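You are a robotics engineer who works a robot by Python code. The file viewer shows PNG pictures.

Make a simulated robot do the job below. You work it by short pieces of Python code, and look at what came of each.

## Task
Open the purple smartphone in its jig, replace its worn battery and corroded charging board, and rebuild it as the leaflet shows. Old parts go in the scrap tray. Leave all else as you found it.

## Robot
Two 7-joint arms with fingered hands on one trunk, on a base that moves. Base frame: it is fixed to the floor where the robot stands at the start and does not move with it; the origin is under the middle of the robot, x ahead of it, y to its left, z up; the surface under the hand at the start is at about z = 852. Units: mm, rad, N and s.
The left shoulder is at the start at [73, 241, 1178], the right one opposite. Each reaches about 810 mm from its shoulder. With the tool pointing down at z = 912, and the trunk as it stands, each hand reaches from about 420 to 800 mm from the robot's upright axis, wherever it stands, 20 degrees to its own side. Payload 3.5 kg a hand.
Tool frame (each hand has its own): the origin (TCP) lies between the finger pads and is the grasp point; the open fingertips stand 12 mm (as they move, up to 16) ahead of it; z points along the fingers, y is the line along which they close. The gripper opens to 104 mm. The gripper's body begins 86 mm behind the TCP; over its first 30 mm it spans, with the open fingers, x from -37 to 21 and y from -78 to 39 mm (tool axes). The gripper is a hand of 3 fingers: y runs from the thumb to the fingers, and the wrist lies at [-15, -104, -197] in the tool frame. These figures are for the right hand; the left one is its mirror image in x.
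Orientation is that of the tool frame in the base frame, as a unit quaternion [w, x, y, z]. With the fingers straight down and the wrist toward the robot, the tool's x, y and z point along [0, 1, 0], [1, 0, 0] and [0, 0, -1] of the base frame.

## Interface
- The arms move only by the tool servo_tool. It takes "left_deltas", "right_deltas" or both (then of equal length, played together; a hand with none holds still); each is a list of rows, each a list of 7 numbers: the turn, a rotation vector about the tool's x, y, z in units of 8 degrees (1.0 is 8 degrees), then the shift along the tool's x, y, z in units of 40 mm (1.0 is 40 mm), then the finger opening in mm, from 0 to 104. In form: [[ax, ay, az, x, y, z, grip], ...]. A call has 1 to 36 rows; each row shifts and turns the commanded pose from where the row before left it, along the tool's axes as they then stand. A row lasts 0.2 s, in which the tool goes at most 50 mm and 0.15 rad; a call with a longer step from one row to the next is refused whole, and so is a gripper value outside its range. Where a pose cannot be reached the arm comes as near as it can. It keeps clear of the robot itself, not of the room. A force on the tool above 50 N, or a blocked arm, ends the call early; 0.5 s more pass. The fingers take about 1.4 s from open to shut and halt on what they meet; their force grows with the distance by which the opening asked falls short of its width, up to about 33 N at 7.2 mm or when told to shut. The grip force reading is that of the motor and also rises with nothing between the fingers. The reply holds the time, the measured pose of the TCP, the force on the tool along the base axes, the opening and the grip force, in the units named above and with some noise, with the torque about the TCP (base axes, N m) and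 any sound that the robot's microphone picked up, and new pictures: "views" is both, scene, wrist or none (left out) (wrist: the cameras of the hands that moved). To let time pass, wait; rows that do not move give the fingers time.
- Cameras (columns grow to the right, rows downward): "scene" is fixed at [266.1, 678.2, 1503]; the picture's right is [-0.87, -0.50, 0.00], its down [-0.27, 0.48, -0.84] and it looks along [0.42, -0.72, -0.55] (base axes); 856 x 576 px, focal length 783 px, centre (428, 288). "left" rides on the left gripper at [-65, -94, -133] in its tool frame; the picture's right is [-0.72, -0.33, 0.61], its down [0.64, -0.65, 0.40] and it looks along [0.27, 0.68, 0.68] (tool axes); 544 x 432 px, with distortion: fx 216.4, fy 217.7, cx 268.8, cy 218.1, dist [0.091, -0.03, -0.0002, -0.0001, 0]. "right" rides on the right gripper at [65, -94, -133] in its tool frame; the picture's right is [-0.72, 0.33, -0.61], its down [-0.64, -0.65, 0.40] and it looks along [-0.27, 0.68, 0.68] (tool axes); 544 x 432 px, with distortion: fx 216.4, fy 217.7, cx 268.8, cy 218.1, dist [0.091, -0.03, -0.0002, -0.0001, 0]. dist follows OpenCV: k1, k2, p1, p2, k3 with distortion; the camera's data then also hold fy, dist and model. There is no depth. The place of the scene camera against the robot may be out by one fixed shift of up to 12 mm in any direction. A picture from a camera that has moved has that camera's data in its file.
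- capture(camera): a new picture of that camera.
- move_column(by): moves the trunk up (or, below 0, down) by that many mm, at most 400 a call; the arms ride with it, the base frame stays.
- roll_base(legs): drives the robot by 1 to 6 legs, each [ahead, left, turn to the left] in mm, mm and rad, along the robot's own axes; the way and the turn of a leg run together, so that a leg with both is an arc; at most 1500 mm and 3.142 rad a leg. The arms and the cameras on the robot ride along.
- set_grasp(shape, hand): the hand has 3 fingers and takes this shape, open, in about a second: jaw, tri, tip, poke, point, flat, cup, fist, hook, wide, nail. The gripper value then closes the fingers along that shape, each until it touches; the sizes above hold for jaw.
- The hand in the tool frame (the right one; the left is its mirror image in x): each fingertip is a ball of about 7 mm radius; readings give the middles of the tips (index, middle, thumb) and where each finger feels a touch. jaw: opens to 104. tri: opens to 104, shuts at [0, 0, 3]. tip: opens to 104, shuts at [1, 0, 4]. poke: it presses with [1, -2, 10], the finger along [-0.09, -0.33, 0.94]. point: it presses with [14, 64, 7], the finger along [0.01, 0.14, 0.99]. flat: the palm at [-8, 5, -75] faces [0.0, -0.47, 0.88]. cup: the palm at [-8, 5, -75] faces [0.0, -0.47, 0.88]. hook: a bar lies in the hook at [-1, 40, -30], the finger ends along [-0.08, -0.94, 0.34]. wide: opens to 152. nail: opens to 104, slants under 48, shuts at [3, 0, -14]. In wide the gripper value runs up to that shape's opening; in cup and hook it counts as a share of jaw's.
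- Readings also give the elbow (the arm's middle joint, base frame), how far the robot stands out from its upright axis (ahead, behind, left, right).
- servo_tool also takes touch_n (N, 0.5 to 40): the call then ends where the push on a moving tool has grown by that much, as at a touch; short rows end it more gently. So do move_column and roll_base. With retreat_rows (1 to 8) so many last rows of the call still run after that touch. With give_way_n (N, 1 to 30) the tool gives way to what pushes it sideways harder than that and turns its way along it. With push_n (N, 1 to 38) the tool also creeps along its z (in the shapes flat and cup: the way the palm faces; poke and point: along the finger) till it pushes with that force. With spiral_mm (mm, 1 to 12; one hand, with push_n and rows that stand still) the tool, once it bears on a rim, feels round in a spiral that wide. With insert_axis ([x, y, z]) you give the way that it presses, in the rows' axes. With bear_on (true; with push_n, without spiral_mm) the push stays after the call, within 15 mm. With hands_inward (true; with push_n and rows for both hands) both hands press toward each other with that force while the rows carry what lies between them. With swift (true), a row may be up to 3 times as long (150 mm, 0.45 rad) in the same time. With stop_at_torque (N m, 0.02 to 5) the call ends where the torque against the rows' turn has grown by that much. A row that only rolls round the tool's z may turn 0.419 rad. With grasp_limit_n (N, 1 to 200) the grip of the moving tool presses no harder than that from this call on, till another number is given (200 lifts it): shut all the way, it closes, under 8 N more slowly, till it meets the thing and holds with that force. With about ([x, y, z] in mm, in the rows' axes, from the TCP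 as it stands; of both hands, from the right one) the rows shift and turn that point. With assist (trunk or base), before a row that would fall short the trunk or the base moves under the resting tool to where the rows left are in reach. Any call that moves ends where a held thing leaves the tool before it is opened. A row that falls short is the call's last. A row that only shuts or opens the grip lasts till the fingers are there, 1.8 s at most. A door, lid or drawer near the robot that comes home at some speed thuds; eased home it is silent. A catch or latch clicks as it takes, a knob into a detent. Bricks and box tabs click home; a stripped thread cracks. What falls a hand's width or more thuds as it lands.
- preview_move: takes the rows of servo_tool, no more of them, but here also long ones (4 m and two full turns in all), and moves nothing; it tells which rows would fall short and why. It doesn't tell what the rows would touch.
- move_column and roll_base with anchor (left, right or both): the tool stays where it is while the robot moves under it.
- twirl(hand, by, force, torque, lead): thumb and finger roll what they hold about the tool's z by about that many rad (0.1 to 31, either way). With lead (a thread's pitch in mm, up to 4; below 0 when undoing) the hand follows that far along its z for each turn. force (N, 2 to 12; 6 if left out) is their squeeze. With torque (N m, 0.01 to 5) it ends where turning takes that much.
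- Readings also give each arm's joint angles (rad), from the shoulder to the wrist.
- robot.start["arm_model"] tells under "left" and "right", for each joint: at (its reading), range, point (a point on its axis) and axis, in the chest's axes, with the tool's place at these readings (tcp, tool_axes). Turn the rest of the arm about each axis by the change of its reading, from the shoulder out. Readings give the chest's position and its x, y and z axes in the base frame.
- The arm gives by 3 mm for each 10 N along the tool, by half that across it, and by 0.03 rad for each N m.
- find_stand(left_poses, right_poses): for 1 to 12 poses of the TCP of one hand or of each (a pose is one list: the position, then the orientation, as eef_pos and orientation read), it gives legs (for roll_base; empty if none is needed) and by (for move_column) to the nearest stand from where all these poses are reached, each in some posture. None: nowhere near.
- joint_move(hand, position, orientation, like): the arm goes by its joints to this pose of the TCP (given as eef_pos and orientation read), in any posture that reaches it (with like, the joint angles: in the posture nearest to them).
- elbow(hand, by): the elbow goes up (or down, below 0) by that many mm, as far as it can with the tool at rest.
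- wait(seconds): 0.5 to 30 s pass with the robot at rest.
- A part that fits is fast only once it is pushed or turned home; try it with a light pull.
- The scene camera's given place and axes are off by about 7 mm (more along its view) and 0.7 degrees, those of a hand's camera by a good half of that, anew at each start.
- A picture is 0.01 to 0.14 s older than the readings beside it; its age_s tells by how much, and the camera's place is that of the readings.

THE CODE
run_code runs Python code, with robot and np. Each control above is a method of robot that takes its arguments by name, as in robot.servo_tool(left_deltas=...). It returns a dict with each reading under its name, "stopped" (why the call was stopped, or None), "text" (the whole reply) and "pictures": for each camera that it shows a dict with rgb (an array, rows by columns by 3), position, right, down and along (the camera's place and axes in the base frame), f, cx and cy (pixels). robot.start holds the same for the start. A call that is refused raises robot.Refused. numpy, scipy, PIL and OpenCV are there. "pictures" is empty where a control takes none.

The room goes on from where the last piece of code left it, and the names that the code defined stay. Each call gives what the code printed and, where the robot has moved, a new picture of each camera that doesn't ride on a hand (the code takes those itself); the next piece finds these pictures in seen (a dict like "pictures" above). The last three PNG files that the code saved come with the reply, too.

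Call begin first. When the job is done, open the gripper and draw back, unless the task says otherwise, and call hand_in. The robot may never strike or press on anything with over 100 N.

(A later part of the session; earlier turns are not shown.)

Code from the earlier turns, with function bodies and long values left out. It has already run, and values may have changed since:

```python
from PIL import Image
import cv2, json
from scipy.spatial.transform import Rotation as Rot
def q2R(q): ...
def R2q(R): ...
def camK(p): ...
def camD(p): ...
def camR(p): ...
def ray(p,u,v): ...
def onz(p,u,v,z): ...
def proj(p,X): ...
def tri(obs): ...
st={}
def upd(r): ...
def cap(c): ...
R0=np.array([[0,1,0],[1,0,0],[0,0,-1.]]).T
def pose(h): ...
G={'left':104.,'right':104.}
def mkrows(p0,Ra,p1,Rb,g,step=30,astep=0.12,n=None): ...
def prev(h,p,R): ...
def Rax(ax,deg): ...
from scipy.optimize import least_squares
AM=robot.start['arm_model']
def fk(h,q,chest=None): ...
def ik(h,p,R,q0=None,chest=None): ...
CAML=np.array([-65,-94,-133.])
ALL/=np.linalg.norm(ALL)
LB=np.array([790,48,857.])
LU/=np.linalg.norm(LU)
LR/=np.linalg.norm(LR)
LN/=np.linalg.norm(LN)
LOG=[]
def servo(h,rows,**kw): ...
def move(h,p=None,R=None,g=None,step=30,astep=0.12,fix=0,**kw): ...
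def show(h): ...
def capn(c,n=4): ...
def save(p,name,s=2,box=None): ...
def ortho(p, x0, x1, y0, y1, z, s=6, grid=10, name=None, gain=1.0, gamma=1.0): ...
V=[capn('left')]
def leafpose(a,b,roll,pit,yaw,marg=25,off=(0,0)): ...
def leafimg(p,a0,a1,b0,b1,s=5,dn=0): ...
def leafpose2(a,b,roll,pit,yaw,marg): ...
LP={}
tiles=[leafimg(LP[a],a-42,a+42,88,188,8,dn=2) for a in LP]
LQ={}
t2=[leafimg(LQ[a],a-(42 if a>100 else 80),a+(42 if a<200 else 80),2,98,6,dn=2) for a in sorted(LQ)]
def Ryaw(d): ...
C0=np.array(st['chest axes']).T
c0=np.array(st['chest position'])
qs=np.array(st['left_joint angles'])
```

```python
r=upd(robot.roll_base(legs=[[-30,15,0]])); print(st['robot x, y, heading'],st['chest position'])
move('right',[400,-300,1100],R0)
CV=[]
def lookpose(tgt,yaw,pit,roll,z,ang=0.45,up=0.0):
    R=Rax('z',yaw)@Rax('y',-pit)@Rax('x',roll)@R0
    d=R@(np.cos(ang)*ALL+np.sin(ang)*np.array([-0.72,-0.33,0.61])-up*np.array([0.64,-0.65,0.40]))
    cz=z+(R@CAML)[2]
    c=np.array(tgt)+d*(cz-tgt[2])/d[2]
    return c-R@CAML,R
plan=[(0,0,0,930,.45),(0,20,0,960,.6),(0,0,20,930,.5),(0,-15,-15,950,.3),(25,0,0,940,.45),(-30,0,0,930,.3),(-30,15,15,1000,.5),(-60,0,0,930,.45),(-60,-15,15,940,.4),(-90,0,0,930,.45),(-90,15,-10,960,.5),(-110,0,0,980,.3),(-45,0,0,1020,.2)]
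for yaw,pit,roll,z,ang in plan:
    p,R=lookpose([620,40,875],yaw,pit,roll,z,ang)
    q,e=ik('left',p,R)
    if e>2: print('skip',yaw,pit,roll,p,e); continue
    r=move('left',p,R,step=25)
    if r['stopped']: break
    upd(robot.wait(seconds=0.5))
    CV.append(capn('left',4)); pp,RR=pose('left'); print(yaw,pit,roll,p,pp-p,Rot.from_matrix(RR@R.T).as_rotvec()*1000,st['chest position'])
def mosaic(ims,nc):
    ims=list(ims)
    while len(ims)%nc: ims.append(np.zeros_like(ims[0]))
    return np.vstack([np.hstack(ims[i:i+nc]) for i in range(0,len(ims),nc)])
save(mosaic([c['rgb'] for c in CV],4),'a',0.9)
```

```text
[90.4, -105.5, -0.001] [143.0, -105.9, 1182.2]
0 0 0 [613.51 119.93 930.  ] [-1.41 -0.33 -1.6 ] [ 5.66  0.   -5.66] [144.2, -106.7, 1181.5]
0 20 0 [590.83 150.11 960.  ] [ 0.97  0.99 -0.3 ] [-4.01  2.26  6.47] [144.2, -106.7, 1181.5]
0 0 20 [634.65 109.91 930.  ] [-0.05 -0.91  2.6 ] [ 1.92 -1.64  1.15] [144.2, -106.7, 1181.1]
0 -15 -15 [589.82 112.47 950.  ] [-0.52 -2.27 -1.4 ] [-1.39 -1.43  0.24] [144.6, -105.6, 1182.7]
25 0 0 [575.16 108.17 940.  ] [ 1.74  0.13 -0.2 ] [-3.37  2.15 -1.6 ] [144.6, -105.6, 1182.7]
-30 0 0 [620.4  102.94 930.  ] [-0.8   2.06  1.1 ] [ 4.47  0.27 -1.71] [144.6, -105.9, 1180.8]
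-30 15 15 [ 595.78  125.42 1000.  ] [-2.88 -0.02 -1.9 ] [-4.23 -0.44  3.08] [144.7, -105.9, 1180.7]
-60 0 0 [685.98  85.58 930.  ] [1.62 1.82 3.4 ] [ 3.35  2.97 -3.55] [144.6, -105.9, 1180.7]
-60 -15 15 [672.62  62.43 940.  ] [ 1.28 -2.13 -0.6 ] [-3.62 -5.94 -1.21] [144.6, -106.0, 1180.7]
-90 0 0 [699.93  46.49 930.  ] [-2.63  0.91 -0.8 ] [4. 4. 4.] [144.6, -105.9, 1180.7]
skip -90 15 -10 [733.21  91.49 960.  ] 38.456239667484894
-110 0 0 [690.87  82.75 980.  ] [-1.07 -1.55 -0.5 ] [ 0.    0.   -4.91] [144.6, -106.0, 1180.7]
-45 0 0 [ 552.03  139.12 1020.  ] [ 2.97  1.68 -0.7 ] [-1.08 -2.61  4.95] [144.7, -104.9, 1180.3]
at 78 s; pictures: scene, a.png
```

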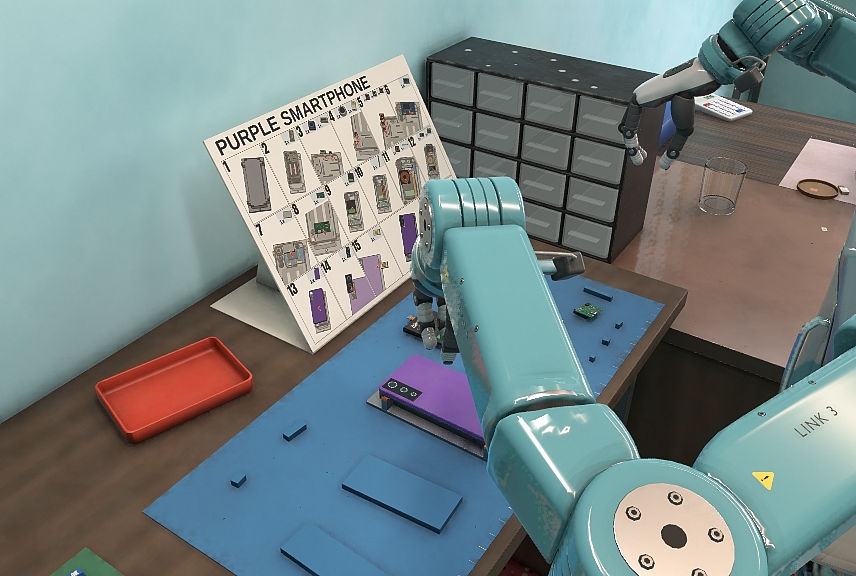

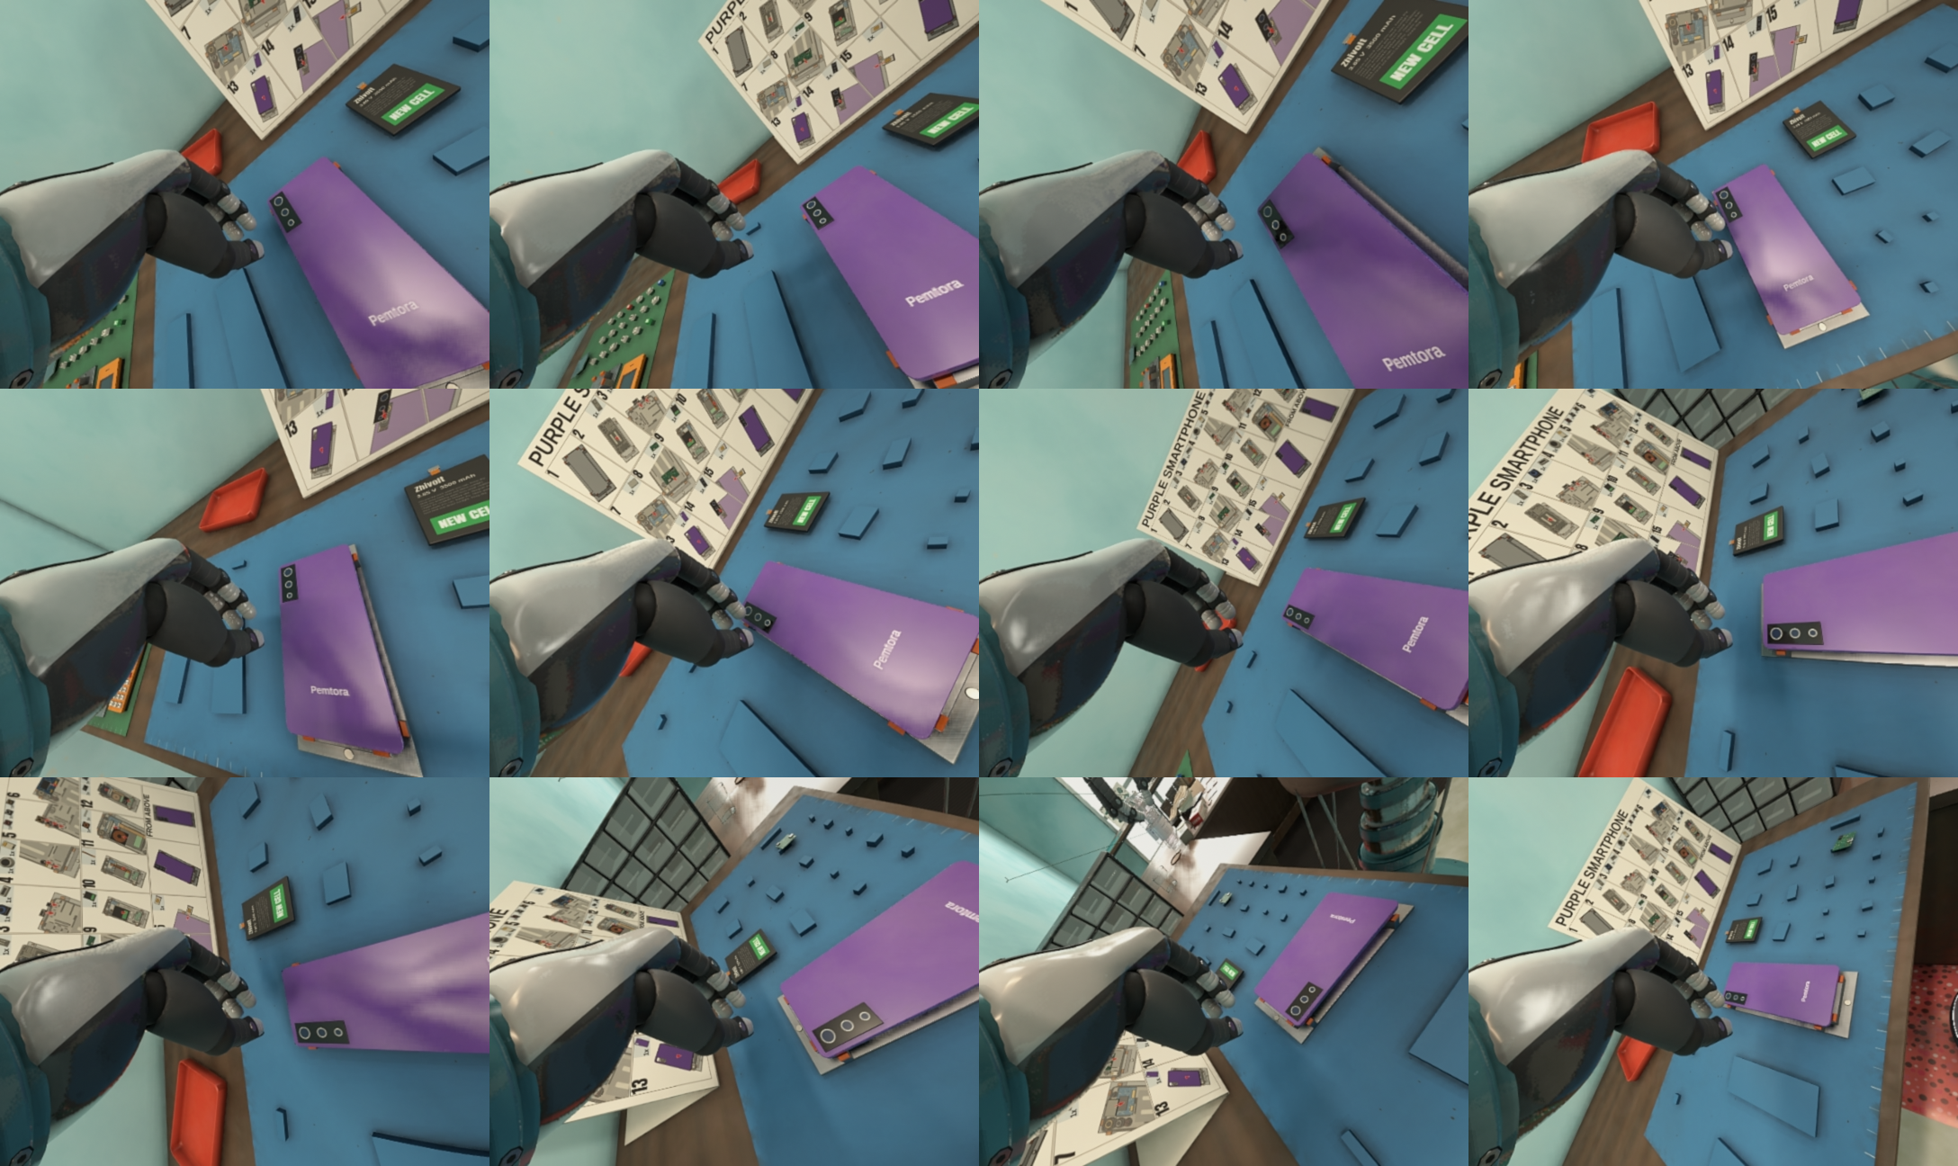

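```python
CAL={'left':np.zeros(6),'right':np.zeros(6),'scene':np.zeros(6)}
def corr(p,c):
    q=dict(p)
    if 'raw' not in q: q['raw']=(np.array(p['position'],float),camR(p))
    pos,Rc=q['raw']
    u,_,vt=np.linalg.svd(Rc);Rc=u@vt
    q['position']=pos+Rc.T@c[:3]; R2=Rot.from_rotvec(c[3:]/1000).as_matrix()@Rc
    q['right'],q['down'],q['along']=R2; return q
def gray(p):
    return p['rgb'].astype(np.float32).mean(2)
def patch(p,X,U,Vv,hu,hv,s=3,img=None):
    a=np.arange(-int(hu*s),int(hu*s)+1)/s;b=np.arange(-int(hv*s),int(hv*s)+1)/s
    A,B=np.meshgrid(a,b);uv=proj(p,X+A[...,None]*U+B[...,None]*Vv).astype(np.float32)
    return cv2.remap(gray(p) if img is None else img,uv[...,0],uv[...,1],cv2.INTER_CUBIC,borderValue=0),uv
def peak(m):
    j,i=np.unravel_index(np.argmax(m),m.shape)
    if not(0<i<m.shape[1]-1 and 0<j<m.shape[0]-1): return None
    dx=0.5*(m[j,i-1]-m[j,i+1])/(m[j,i-1]-2*m[j,i]+m[j,i+1]);dy=0.5*(m[j-1,i]-m[j+1,i])/(m[j-1,i]-2*m[j,i]+m[j+1,i])
    return i+dx,j+dy,m[j,i]
def hp(a,s=3): 
    a=cv2.GaussianBlur(a,(0,0),0.6*s); return a-cv2.GaussianBlur(a,(0,0),3*s)
def inside(uv,w=544,h=432): return uv[...,0].min()>2 and uv[...,0].max()<w-3 and uv[...,1].min()>2 and uv[...,1].max()<h-3
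def match(ref,Xr,p,X,U,Vv,hu,hv,sr=8,s=3):
    T,_=patch(ref,Xr,U,Vv,hu+6,hv+6,s);T=hp(T,s)[6*s:-6*s,6*s:-6*s]
    I,_=patch(p,X,U,Vv,hu+sr,hv+sr,s);I=hp(I,s)
    pk=peak(cv2.matchTemplate(I,T,cv2.TM_CCOEFF_NORMED))
    if pk is None: return None
    Y=X+U*(pk[0]/s-sr)+Vv*(pk[1]/s-sr)
    if not inside(patch(p,Y,U,Vv,hu,hv,1)[1],p['rgb'].shape[1],p['rgb'].shape[0]): return None
    return Y,pk[2]
ortho(CV[0],480,760,-110,130,878,4,name='a')
```

```text
at 78 s; pictures: a.png
```

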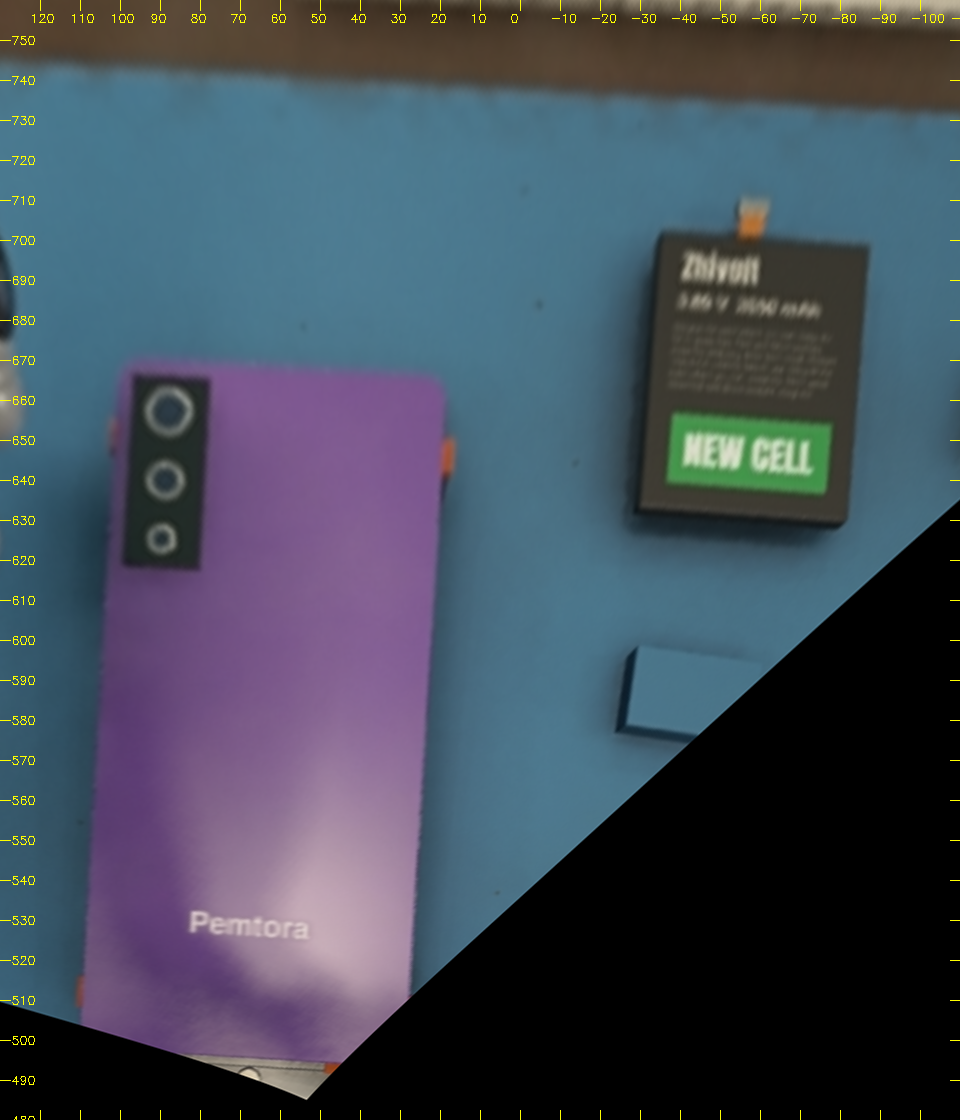

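```python
EX,EY,EZ=np.eye(3)
views=CV+V+[LP[105],LP[170],LQ[85],LQ[170]]
feats=[]
def addf(name,ref,X,U,Vv,hu,hv,znew=None):
    X=np.array(X,float); uv=proj(views[ref],X)
    if znew: X=onz(views[ref],*uv,znew)
    feats.append(dict(name=name,ref=ref,uv=uv,X=X,U=U,V=Vv,hu=hu,hv=hv))
addf('lens',0,[641,88.5,878],EX,EY,21,7)
addf('logo',0,[528.5,68,878],EX,EY,6,17)
addf('newcell',0,[647,-57,878],EX,EY,9,20,863)
addf('zhi',0,[688,-55,878],EX,EY,9,17,863)
for nm,a,b in [('13',20,78),('14',85,78),('15',153,78),('p13',40,40),('p14',108,45),('p15',185,40),('p7',45,115),('p8',105,125),('fin',265,45)]:
    addf(nm,0 if nm not in('fin','p8') else 1,LB+LR*a+LU*b+2*LN,LR,LU,16,16)
def track(views,feats,cal,sr,thr=0.7):
    obs=[]
    for k,f in enumerate(feats):
        ref=corr(views[f['ref']],cal)
        o,d=ray(ref,*f['uv']); n=np.cross(f['U'],f['V']); Xr=o+d*((f['X']-o)@n)/(d@n)
        for j,v in enumerate(views):
            if j==f['ref']: obs.append((k,j,f['uv'],1)); continue
            pv=corr(v,cal); m=match(ref,Xr,pv,f['X'],f['U'],f['V'],f['hu'],f['hv'],sr)
            if m and m[1]>thr: obs.append((k,j,proj(pv,m[0]),m[1]))
    return obs
def ba(views,feats,obs,cal):
    def res(x):
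        pv=[corr(v,x[:6]) for v in views];X=x[6:].reshape(-1,3)
        return np.concatenate([proj(pv[j],X[k])-uv for k,j,uv,_ in obs]+[x[:6]*0.01])
    s=least_squares(res,np.r_[cal,np.ravel([f['X'] for f in feats])],loss='soft_l1',f_scale=0.4)
    for k,f in enumerate(feats): f['X']=s.x[6+3*k:9+3*k]
    return s.x[:6],s.fun[:-6].reshape(-1,2),s
cal=np.zeros(6)
for sr in [12,5,3]:
    obs=track(views,feats,cal,sr); cal,rs,s=ba(views,feats,obs,cal); print(len(obs),cal,np.sqrt((rs**2).mean()),np.median(np.abs(rs)))
for k,f in enumerate(feats): print(f['name'],f['X'],sum(o[0]==k for o in obs))
for j in range(len(views)):
    m=[i for i,o in enumerate(obs) if o[1]==j]; print(j,len(m),rs[m].mean(0),rs[m].std(0))
print(np.sqrt(np.diag(np.linalg.inv(s.jac.T@s.jac)))[:9]*0.3)
```

```text
117 [-1.18 -2.69  0.34  5.56 -4.32 -9.89] 0.6706253095174183 0.2504954395903809
117 [-1.16 -2.67  0.34  5.61 -4.32 -9.77] 0.6742229283814858 0.25374970007156605
117 [-1.16 -2.67  0.35  5.6  -4.38 -9.8 ] 0.6705835458956253 0.25470364501171616
lens [636.66  87.21 885.75] 14
logo [528.45  68.15 885.91] 9
newcell [654.82 -64.26 864.96] 10
zhi [698.17 -61.92 865.6 ] 13
13 [829.13  25.31 922.82] 14
14 [825.13 -39.91 922.98] 11
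15 [1046.79 -228.11  817.35] 1
p13 [808.81   6.24 889.78] 12
p14 [807.68 -62.45 893.96] 10
p15 [1540.29 -645.26  430.66] 1
p7 [845.69  -0.77 955.18] 13
p8 [846.53 -60.55 962.81] 8
fin [ 918.94 -327.06  835.18] 1
0 11 [-0.05  0.43] [0.12 0.39]
1 10 [0.4  0.44] [0.23 0.3 ]
2 7 [-1.54 -1.02] [1.29 1.06]
3 9 [ 0.09 -0.45] [0.21 0.13]
4 5 [-0.07  0.  ] [0.16 0.1 ]
5 10 [-0.1   0.01] [0.16 0.11]
6 10 [ 0.09 -0.2 ] [0.3  0.18]
7 4 [-0.4  -0.55] [0.16 0.06]
8 3 [0.82 1.2 ] [0.38 0.34]
9 4 [ 0.14 -0.29] [0.51 0.19]
10 7 [ 0.13 -0.01] [0.19 0.44]
11 7 [-0.25  0.11] [0.1  0.13]
12 8 [-0.09 -0.15] [0.19 0.2 ]
13 7 [0.67 0.94] [0.1  0.09]
14 2 [-1.21 -1.46] [0.11 0.75]
15 2 [ 2.14 -0.04] [0.13 0.12]
16 5 [ 0.25 -0.35] [0.29 0.38]
17 6 [-0.27  0.8 ] [0.24 0.28]
code17:38: RuntimeWarning: invalid value encountered in sqrt
  print(np.sqrt(np.diag(np.linalg.inv(s.jac.T@s.jac)))[:9]*0.3)
[0.28 0.23 0.15 0.7  0.78 0.71 0.21 0.13 0.43]
at 78 s; pictures: none, as the robot has not moved
```

```python
keep=[k for k in range(len(feats)) if sum(o[0]==k for o in obs)>3]
def ba2(views,feats,obs,cal,sp=0.5,sr=1.5):
    nv=len(views);nf=len(feats)
    def res(x):
        d=x[6+3*nf:].reshape(-1,6)
        pv=[corr(v,x[:6]+d[j]) for j,v in enumerate(views)];X=x[6:6+3*nf].reshape(-1,3)
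        return np.concatenate([(proj(pv[j],X[k])-uv)/0.15 for k,j,uv,_ in obs]+[(d/np.r_[[sp]*3,[sr]*3]).ravel()])
    s=least_squares(res,np.r_[cal,np.ravel([f['X'] for f in feats]),np.zeros(6*nv)],loss='soft_l1',f_scale=2,max_nfev=25)
    return s
feats=[feats[k] for k in keep]; obs=track(views,feats,cal,3,0.8)
s=ba2(views,feats,obs,cal); nf=len(feats); print(s.x[:6]); print(s.x[6:6+3*nf].reshape(-1,3)); print(s.x[6+3*nf:].reshape(-1,6))
rs=s.fun[:2*len(obs)].reshape(-1,2)*0.15; print(np.sqrt((rs**2).mean())); print([(o[0],o[1],r_.round(1)) for o,r_ in zip(obs,rs) if np.abs(r_).max()>0.5])
move('left',[600,110,940],Ryaw(-60))
def rv(): 
    p,R=pose('left'); return p,Rot.from_matrix(R@Ryaw(-60).T).as_rotvec()*1000
print(rv())
for i in range(3):
    servo('left',[[0,0,0,0,0,0,10]]); print('zero',rv())
for i in range(6):
    servo('left',[[0,0,0,0,0,0.5/40,10]]); print('z',rv())
for i in range(6):
    servo('left',[[0,0,0,0.5/40,0,0,10]]); print('x',rv())
```

```text
[ 0.36 -1.9   0.93  4.5  -0.69 -7.01]
[[636.39  86.97 885.22]
 [528.67  67.75 884.  ]
 [654.76 -63.6  865.45]
 [698.01 -61.49 865.5 ]
 [829.32  25.54 922.52]
 [825.29 -39.59 922.46]
 [808.96   6.4  889.32]
 [807.27 -61.86 893.77]
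 [846.35  -0.54 954.63]
 [847.04 -60.3  962.2 ]]
[[-0.21  0.46 -0.17 -0.42  0.1  -0.75]
 [ 0.29  0.68 -0.6   0.43 -0.8  -0.86]
 [-0.52 -0.85  1.03 -2.09  0.58  0.26]
 [ 0.15 -0.42 -0.12 -0.74  0.78 -0.08]
 [-0.01  0.12 -0.15 -1.    0.2  -0.3 ]
 [-0.29 -0.16  0.23 -0.01 -0.32 -1.31]
 [ 0.31 -0.16 -0.71  0.7  -0.31  1.6 ]
 [-0.44 -0.46  0.18 -1.68  0.1  -0.64]
 [ 0.44  0.55 -0.28  1.56 -0.43  0.78]
 [-0.16 -0.44  0.4  -0.15  0.41  1.15]
 [-0.1  -0.09 -0.69 -0.26  0.58 -0.35]
 [-0.07 -0.05  0.29  0.65 -0.15  0.11]
 [ 0.18 -0.25  0.27  0.1  -0.29  0.15]
 [ 0.34  0.56 -0.05  0.85 -0.99 -0.96]
 [-0.26  0.1   0.79 -0.46  0.97 -0.13]
 [ 0.81 -0.01 -0.39  0.31 -1.29  0.46]
 [ 0.17 -0.14  0.25  0.43 -0.05  1.17]
 [-0.53  0.63 -0.12  1.54  0.85 -0.15]]
0.04299297866232967
[]
(array([597.9, 109.3, 939.7]), array([0.38, 6.31, 0.31]))
zero (array([598. , 109.4, 939.4]), array([-1.55,  5.79,  0.31]))
zero (array([597.9, 109.4, 939.5]), array([-1.04,  3.86,  0.31]))
zero (array([597.9, 109.5, 939.5]), array([-1.04,  3.86,  0.31]))
z (array([599.1, 109.8, 939.7]), array([-1.04,  3.86,  0.31]))
z (array([599.2, 108.8, 939.5]), array([-1.55,  5.79,  0.31]))
z (array([599.2, 108.8, 939.6]), array([-1.04,  3.86,  0.31]))
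z (array([599.5, 108.1, 937.8]), array([-1.04,  3.86,  0.31]))
z (array([599.1, 108.1, 936.6]), array([-1.04,  3.86,  0.31]))
z (array([599.2, 108. , 936.5]), array([-1.04,  3.86,  0.31]))
x (array([599.1, 108. , 936.6]), array([-1.04,  3.86,  0.31]))
x (array([600.3, 108.4, 936.6]), array([-1.55,  5.79,  0.31]))
x (array([600.3, 108.4, 936.7]), array([-1.04,  3.86,  0.31]))
x (array([601.2, 110.2, 937. ]), array([-2.97,  3.35,  0.31]))
x (array([601. , 110.3, 936.6]), array([-1.55,  5.79,  0.31]))
x (array([601. , 110.8, 936. ]), array([-1.55,  5.79,  0.31]))
at 86 s; pictures: scene
```

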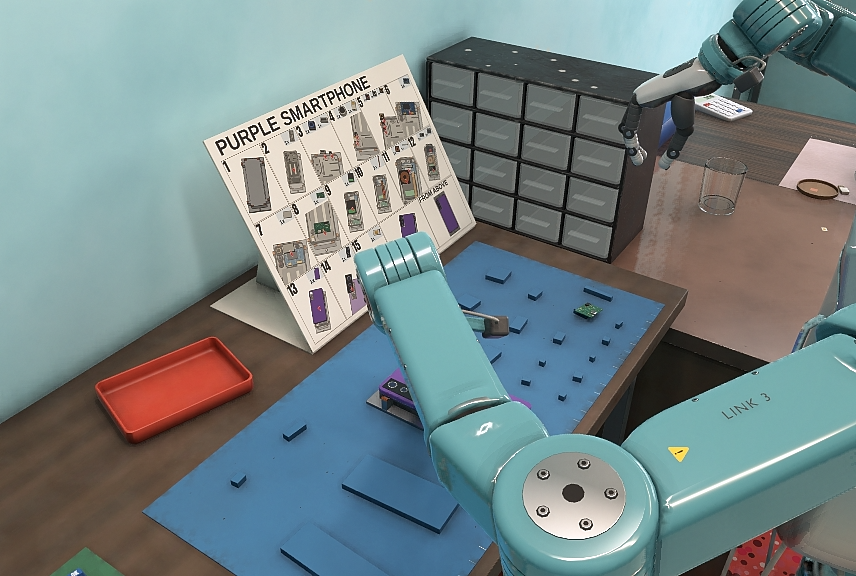

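```python
CAL['left']=np.array([0.0,-2.1,0.8,4.8,-1.6,-7.7])
CMD={h:pose(h) for h in('left','right')}
def applyrows(P,rows):
    p,R=P[0].copy(),P[1].copy()
    for r in rows:
        p=p+R@(np.array(r[3:6])*40); R=R@Rot.from_rotvec(np.array(r[:3])*np.radians(8)).as_matrix()
    return p,R
def servo(h,rows,blend=0.25,**kw):
    r=upd(robot.servo_tool(**{h+'_deltas':rows},**kw)); G[h]=rows[-1][6]; LOG.append(r['text'])
    pm,Rm=pose(h); pc,Rc=applyrows(CMD[h],rows)
    special=any(k in kw for k in('push_n','give_way_n','spiral_mm','about'))
    if r['stopped'] or special or (np.linalg.norm(pm-pc)>5 and blend>0): CMD[h]=(pm,Rm)
    else: CMD[h]=(pc+blend*(pm-pc),Rc@Rot.from_rotvec(blend*Rot.from_matrix(Rc.T@Rm).as_rotvec()).as_matrix())
    if r['stopped']: print('STOPPED:',r['stopped'])
    return r
def move(h,p=None,R=None,g=None,step=30,astep=0.12,n=None,hold=0,**kw):
    p0,Ra=CMD[h]
    p=p0 if p is None else np.array(p,float); R=Ra if R is None else R; g=G[h] if g is None else g
    rows=mkrows(p0,Ra,p,R,g,step,astep,n)+[[0,0,0,0,0,0,float(g)]]*hold
    for i in range(0,len(rows),36):
        r=servo(h,rows[i:i+36],**kw)
        if r['stopped']: break
    return r
def look(c,n=4): return corr(capn(c,n),CAL[c])
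def extra(r):
    base=('time_s','left_eef','left_ori','left_ft','left_mom','left_finger_','left_shape','left_fingertips','left_joint','left_elbow','right_eef','right_ori','right_ft','right_mom','right_finger_','right_shape','right_fingertips','right_joint','right_elbow','trunk','robot x','stands','chest','left joints','right joints')
    for l in r['text'].split('\n'):
        if not l.startswith(base): print('  >',l)
SV=[]
for p,R in [([600,130,915],Rax('z',-90)@Rax('y',-42)@R0),([560,120,915],Rax('z',-60)@Rax('y',-40)@R0)]:
    q,e=ik('left',np.array(p,float),R); pts=fk('left',q)[2]; print(e,pts[3],pts[5],p+R@CAML)
```

```text
0.01420024360899344 [ 337.56  327.47 1025.92] [615.09 339.68 991.6 ] [535.   288.85 950.94]
0.024462810443884035 [ 199.13  378.34 1004.43] [469.67 306.72 998.87] [424.96 223.9  956.46]
at 86 s; pictures: none, as the robot has not moved
```

```python
move('left',[600,140,960],Rax('z',-90)@Rax('y',-42)@R0)
move('left',[640,120,912],step=15,hold=2); show('left')
SV=[look('left',6)]
move('left',[625,125,905],Rax('z',-75)@Rax('y',-50)@R0,step=10,hold=2); show('left')
SV.append(look('left',6))
def upright(p,tgt,w=1600,h=700,f=2000,name=None,gain=1.0,gamma=1.0):
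    o=p['position'];a=np.array(tgt,float)-o;dist=np.linalg.norm(a);a/=dist
    r=np.cross(a,EZ);r/=np.linalg.norm(r);d=np.cross(a,r)
    U,Vv=np.meshgrid(np.arange(w)-w/2,np.arange(h)-h/2)
    uv=proj(p,o+a*f+U[...,None]*r+Vv[...,None]*d).astype(np.float32)
    im=cv2.remap(p['rgb'].astype(np.float32),uv[...,0],uv[...,1],cv2.INTER_CUBIC)
    im=np.clip(255*np.clip(im*gain/255,0,1)**gamma,0,255).astype(np.uint8)
    vp=dict(position=o,right=r,down=d,along=a,f=f,cx=w/2,cy=h/2,rgb=im)
    if name: Image.fromarray(im).save(name+'.png')
    return vp
U0=upright(SV[0],[580,104,878],f=1500,name='a',gamma=0.7); U1=upright(SV[1],[560,104,878],f=1200,name='b',gamma=0.7)
```

```text
left pos [642.2, 118.7, 914.0] q [0.359, 0.933, -0.001, 0.002] F [0.2, -0.3, 0.5] M [-0.02, 0.02, 0.01] gap 10.8 gf 0.1 tips [[-6.0, 12.1, 3.8], [10.2, 11.8, 4.0], [0.0, -12.8, 3.2]] j [1.124, 0.644, -0.908, 0.744, 2.438, -1.555, -1.742]
left pos [626.1, 125.8, 905.4] q [0.418, 0.9, 0.116, 0.053] F [0.0, -0.3, 0.0] M [-0.04, 0.0, -0.02] gap 10.8 gf 0.0 tips [[-6.0, 12.1, 3.8], [10.2, 11.8, 4.0], [0.0, -12.8, 3.2]] j [0.75, 0.789, -0.621, 1.134, 2.51, -1.236, -1.696]
at 91 s; pictures: scene, a.png, b.png
```

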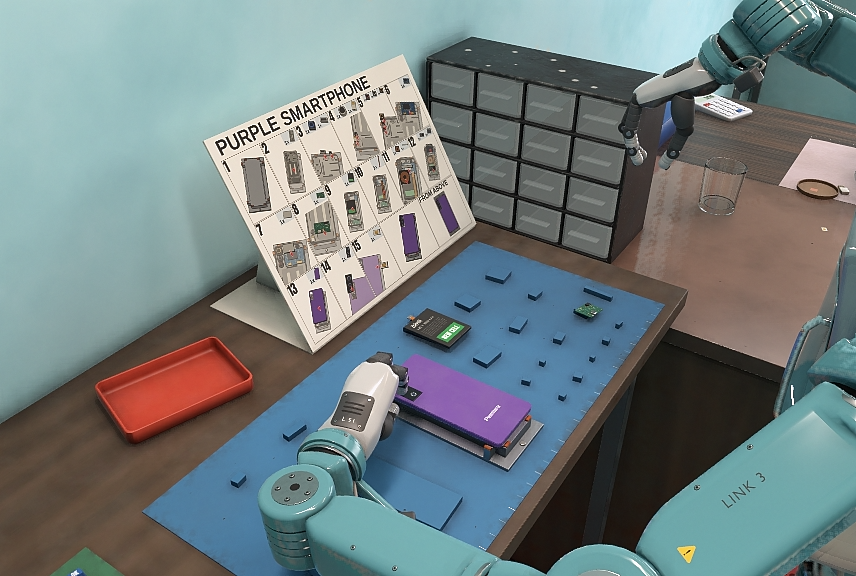

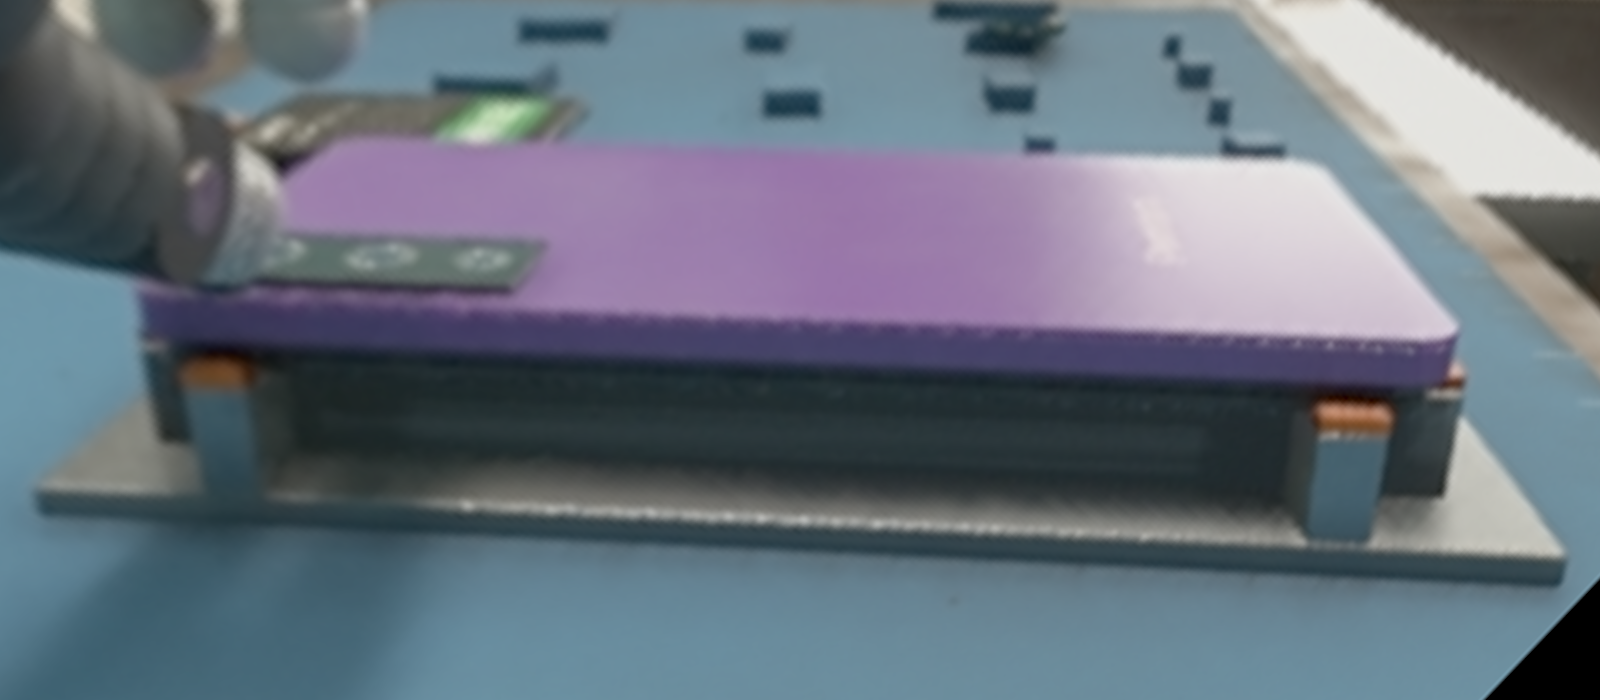

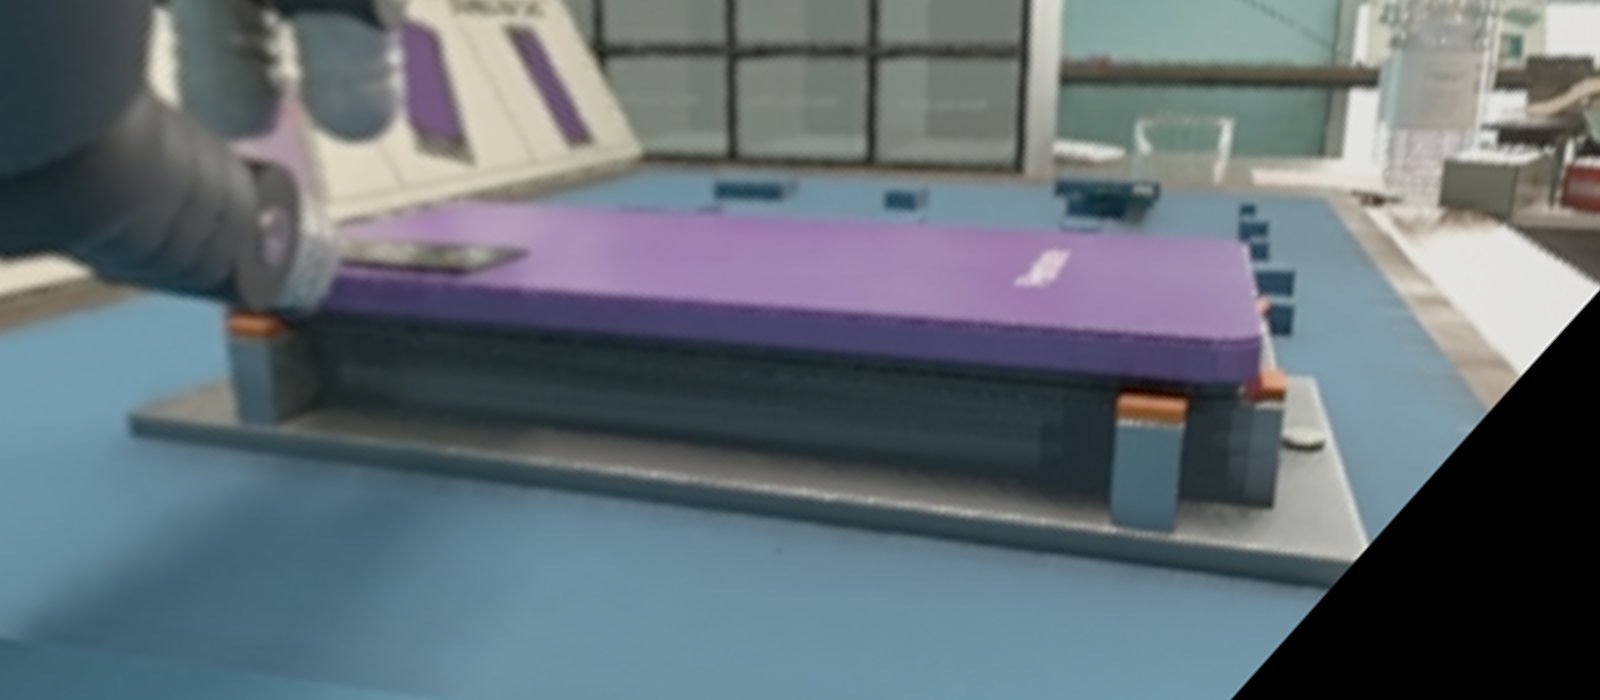

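```python
move('left',[620,170,980],step=20); move('left',[580,260,1000],Ryaw(-30))
CAMR=np.array([65,-94,-133.])
Rr1=Rax('z',80)@Rax('y',-42)@R0
for p,R in [([660,-10,915],Rr1),([600,-100,1000],Ryaw(40))]:
    q,e=ik('right',np.array(p,float),R); pts=fk('right',q)[2]; print(e,q,pts[3],pts[5],p+R@CAMR)
RV=[]
move('right',[500,-150,1030],Ryaw(20),g=10,hold=2); RV.append(capn('right',6))
move('right',[600,-40,950],Ryaw(10),hold=2); RV.append(capn('right',6))
move('right',[660,-40,950],Ryaw(60),hold=2); RV.append(capn('right',6))
move('right',[640,-40,970],Rax('z',70)@Rax('y',-25)@R0,hold=2); RV.append(capn('right',6))
move('right',[670,-10,918],Rr1,step=15,hold=2); RV.append(capn('right',8)); show('right')
U2=upright(RV[-1],[600,20,878],f=1500,name='a',gamma=0.7)
save(mosaic([c['rgb'] for c in RV[:4]],2),'b',1.3)
```

```text
0.03516756588955031 [ 1.51  0.26 -1.89  1.1   0.33  0.54  1.06] [ 454.7  -396.45 1106.21] [ 638.46 -219.04  991.78] [ 568.4  -155.15  950.94]
0.008167592274033424 [ 1.56  0.41 -1.32  1.82  1.07 -1.28  0.7 ] [ 449.95 -440.77 1139.89] [ 529.75 -178.72 1197.29] [ 486.21 -110.63 1133.  ]
right pos [668.6, -11.5, 917.6] q [0.028, 0.08, 0.93, 0.357] F [-0.5, 0.4, -0.8] M [0.0, -0.01, -0.01] gap 8.2 gf 0.1 tips [[5.8, 12.1, 4.2], [-10.8, 12.0, 3.9], [0.2, -13.0, 3.4]] j [1.051, 0.154, -0.902, 1.033, 2.0, -0.799, -1.318]
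at 103 s; pictures: scene, a.png, b.png
```

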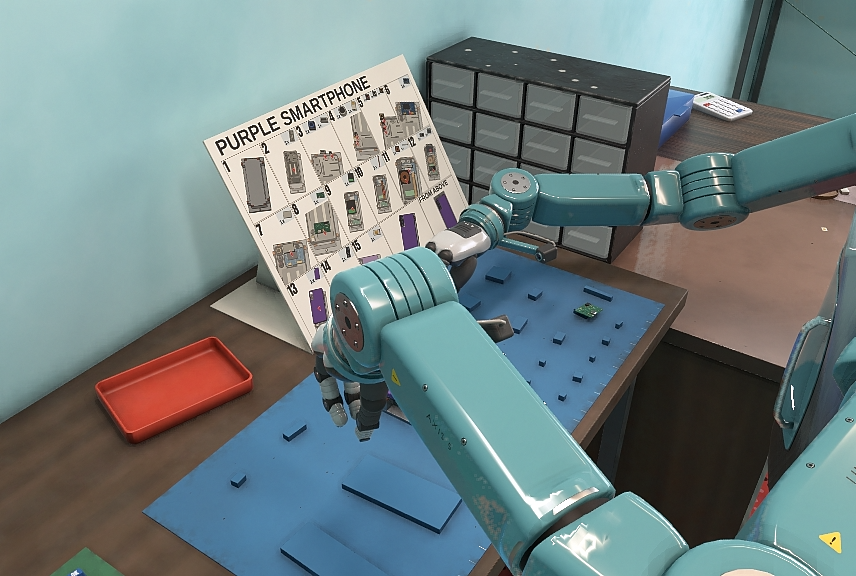

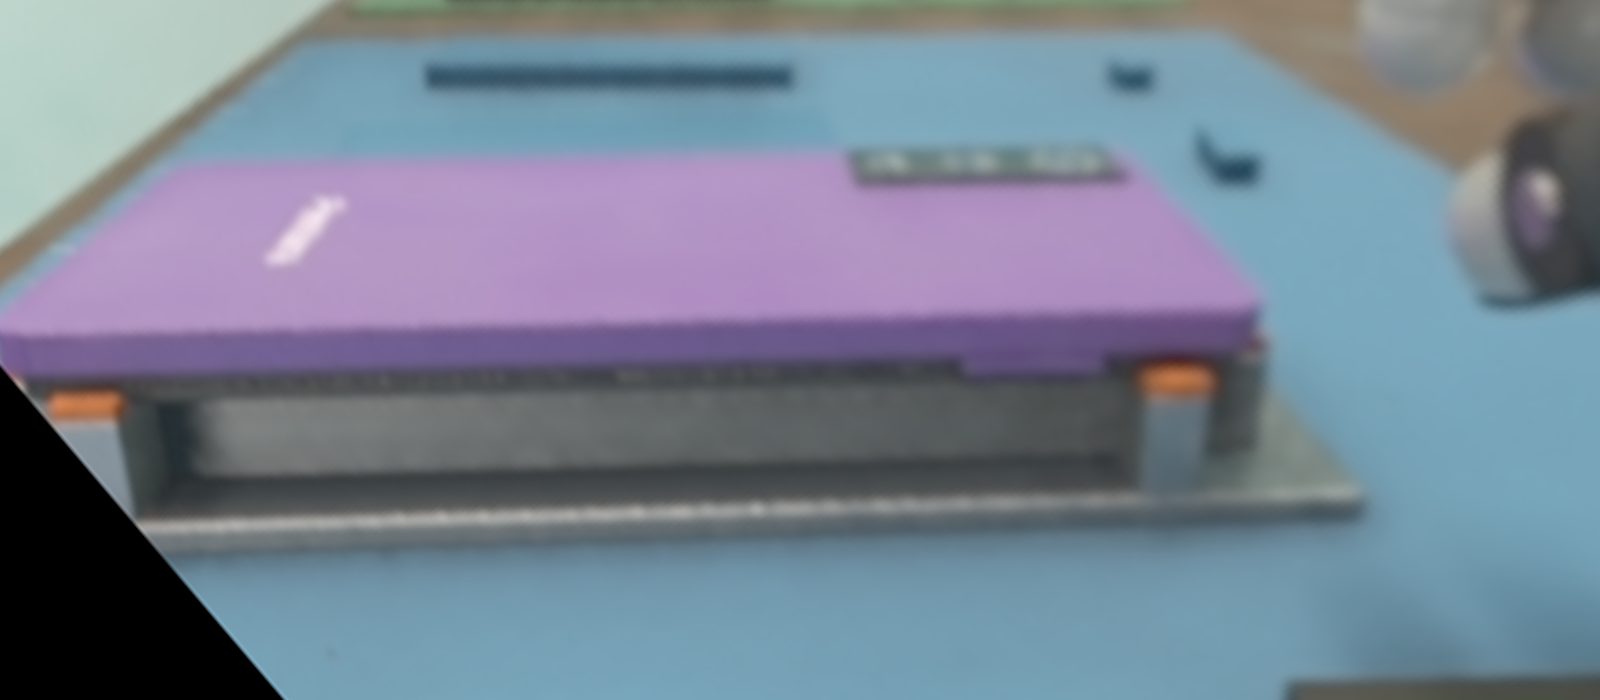

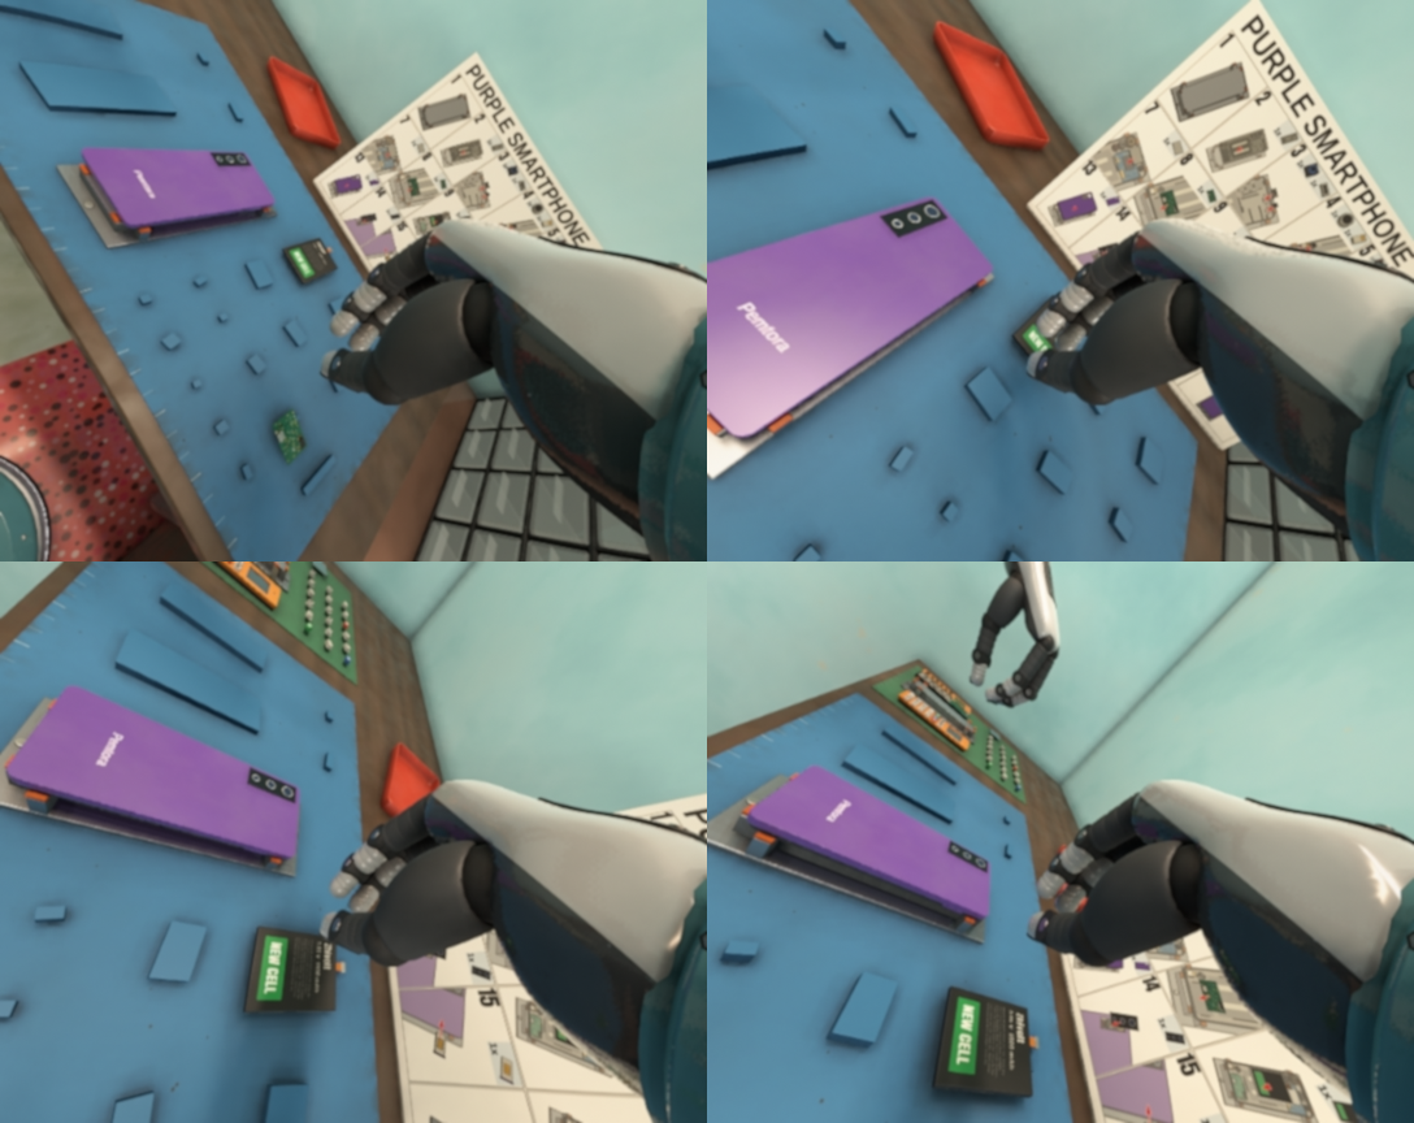

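```python
move('right',[620,-80,1000],step=20); move('right',[480,-280,1080],Ryaw(20)); move('right',[380,-380,1120],Ryaw(0))
Xs=s.x[6:6+3*nf].reshape(-1,3); dV=s.x[6+3*nf:].reshape(-1,6); calL=s.x[:6].copy(); CAL['left']=calL
for k,f in enumerate(feats):
    f['X']=Xs[k].copy(); f['refp']=corr(views[f['ref']],calL+dV[f['ref']])
def findf(p,fs,sr,thr=0.7):
    out=[]
    for f in fs:
        m=match(f['refp'],f['X'],p,f['X'],f['U'],f['V'],f['hu'],f['hv'],sr)
        if m and m[1]>thr: out.append((f,proj(p,m[0]),m[1]))
    return out
def calib(vs,c0,srs=(12,4)):
    c=c0.copy()
    for sr in srs:
        ob=[(v,f['X'],uv) for v in vs for f,uv,_ in findf(corr(v,c),feats,sr)]
        ss=least_squares(lambda x:np.concatenate([proj(corr(v,x),X)-uv for v,X,uv in ob]+[x*0.02]),c,loss='soft_l1',f_scale=0.5); c=ss.x
        print(len(ob),c,np.sqrt((ss.fun[:-6]**2).mean()))
    return c
CAL['right']=calib(RV[:4],np.zeros(6))
Sv=capn('scene',4)
MV=[]
for p,R in [([620,280,935],Ryaw(0)),([740,240,935],Ryaw(0)),([600,110,935],Ryaw(-5)),([620,-10,935],Ryaw(-10)),([730,-40,935],Ryaw(-10)),([620,-140,935],Ryaw(-15))]:
    move('left',p,R,hold=2); MV.append(look('left',4))
def orthomos(ps,x0,x1,y0,y1,z,s,name,gamma=0.8):
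    xs=x1-(np.arange(int((x1-x0)*s))+.5)/s; ys=y1-(np.arange(int((y1-y0)*s))+.5)/s
    X,Y=np.meshgrid(xs,ys,indexing='ij');Pt=np.stack([X,Y,np.full_like(X,z)],-1)
    best=np.full(X.shape,1e9);out=np.zeros(X.shape+(3,),np.float32)
    for p in ps:
        uv=proj(p,Pt).astype(np.float32);a=cv2.remap(p['rgb'].astype(np.float32),uv[...,0],uv[...,1],cv2.INTER_CUBIC)
        d=np.linalg.norm(Pt-p['position'],axis=-1)
        bad=(uv[...,0]<1)|(uv[...,0]>542)|(uv[...,1]<1)|(uv[...,1]>430)|((uv[...,0]<300)&(uv[...,1]>160)&(uv[...,1]<320))|(uv[...,0]<160)
        d[bad]=1e10;m=d<best;out[m]=a[m];best[m]=d[m]
    fake=np.clip(255*np.clip(out/255,0,1)**gamma,0,255).astype(np.uint8).copy()
    for x in np.arange(np.ceil(x0/20)*20,x1,20):
        v=int((x1-x)*s); cv2.line(fake,(0,v),(10,v),(255,255,0),1); cv2.putText(fake,str(int(x)),(11,v+4),0,0.4,(255,255,0),1)
    for y in np.arange(np.ceil(y0/20)*20,y1,20):
        u=int((y1-y)*s); cv2.line(fake,(u,0),(u,10),(255,255,0),1); cv2.putText(fake,str(int(y)),(u-10,22),0,0.4,(255,255,0),1)
    Image.fromarray(fake).save(name+'.png')
orthomos(MV+[corr(c,calL) for c in CV[:7]],420,800,-360,400,860,2.5,'a')
```

```text
29 [-1.08 -0.57  1.05 -5.77 -6.12 -3.2 ] 0.5971639676663087
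28 [-1.07 -0.54  1.05 -5.77 -6.   -3.13] 0.6124628769252257
at 118 s; pictures: scene, a.png
```

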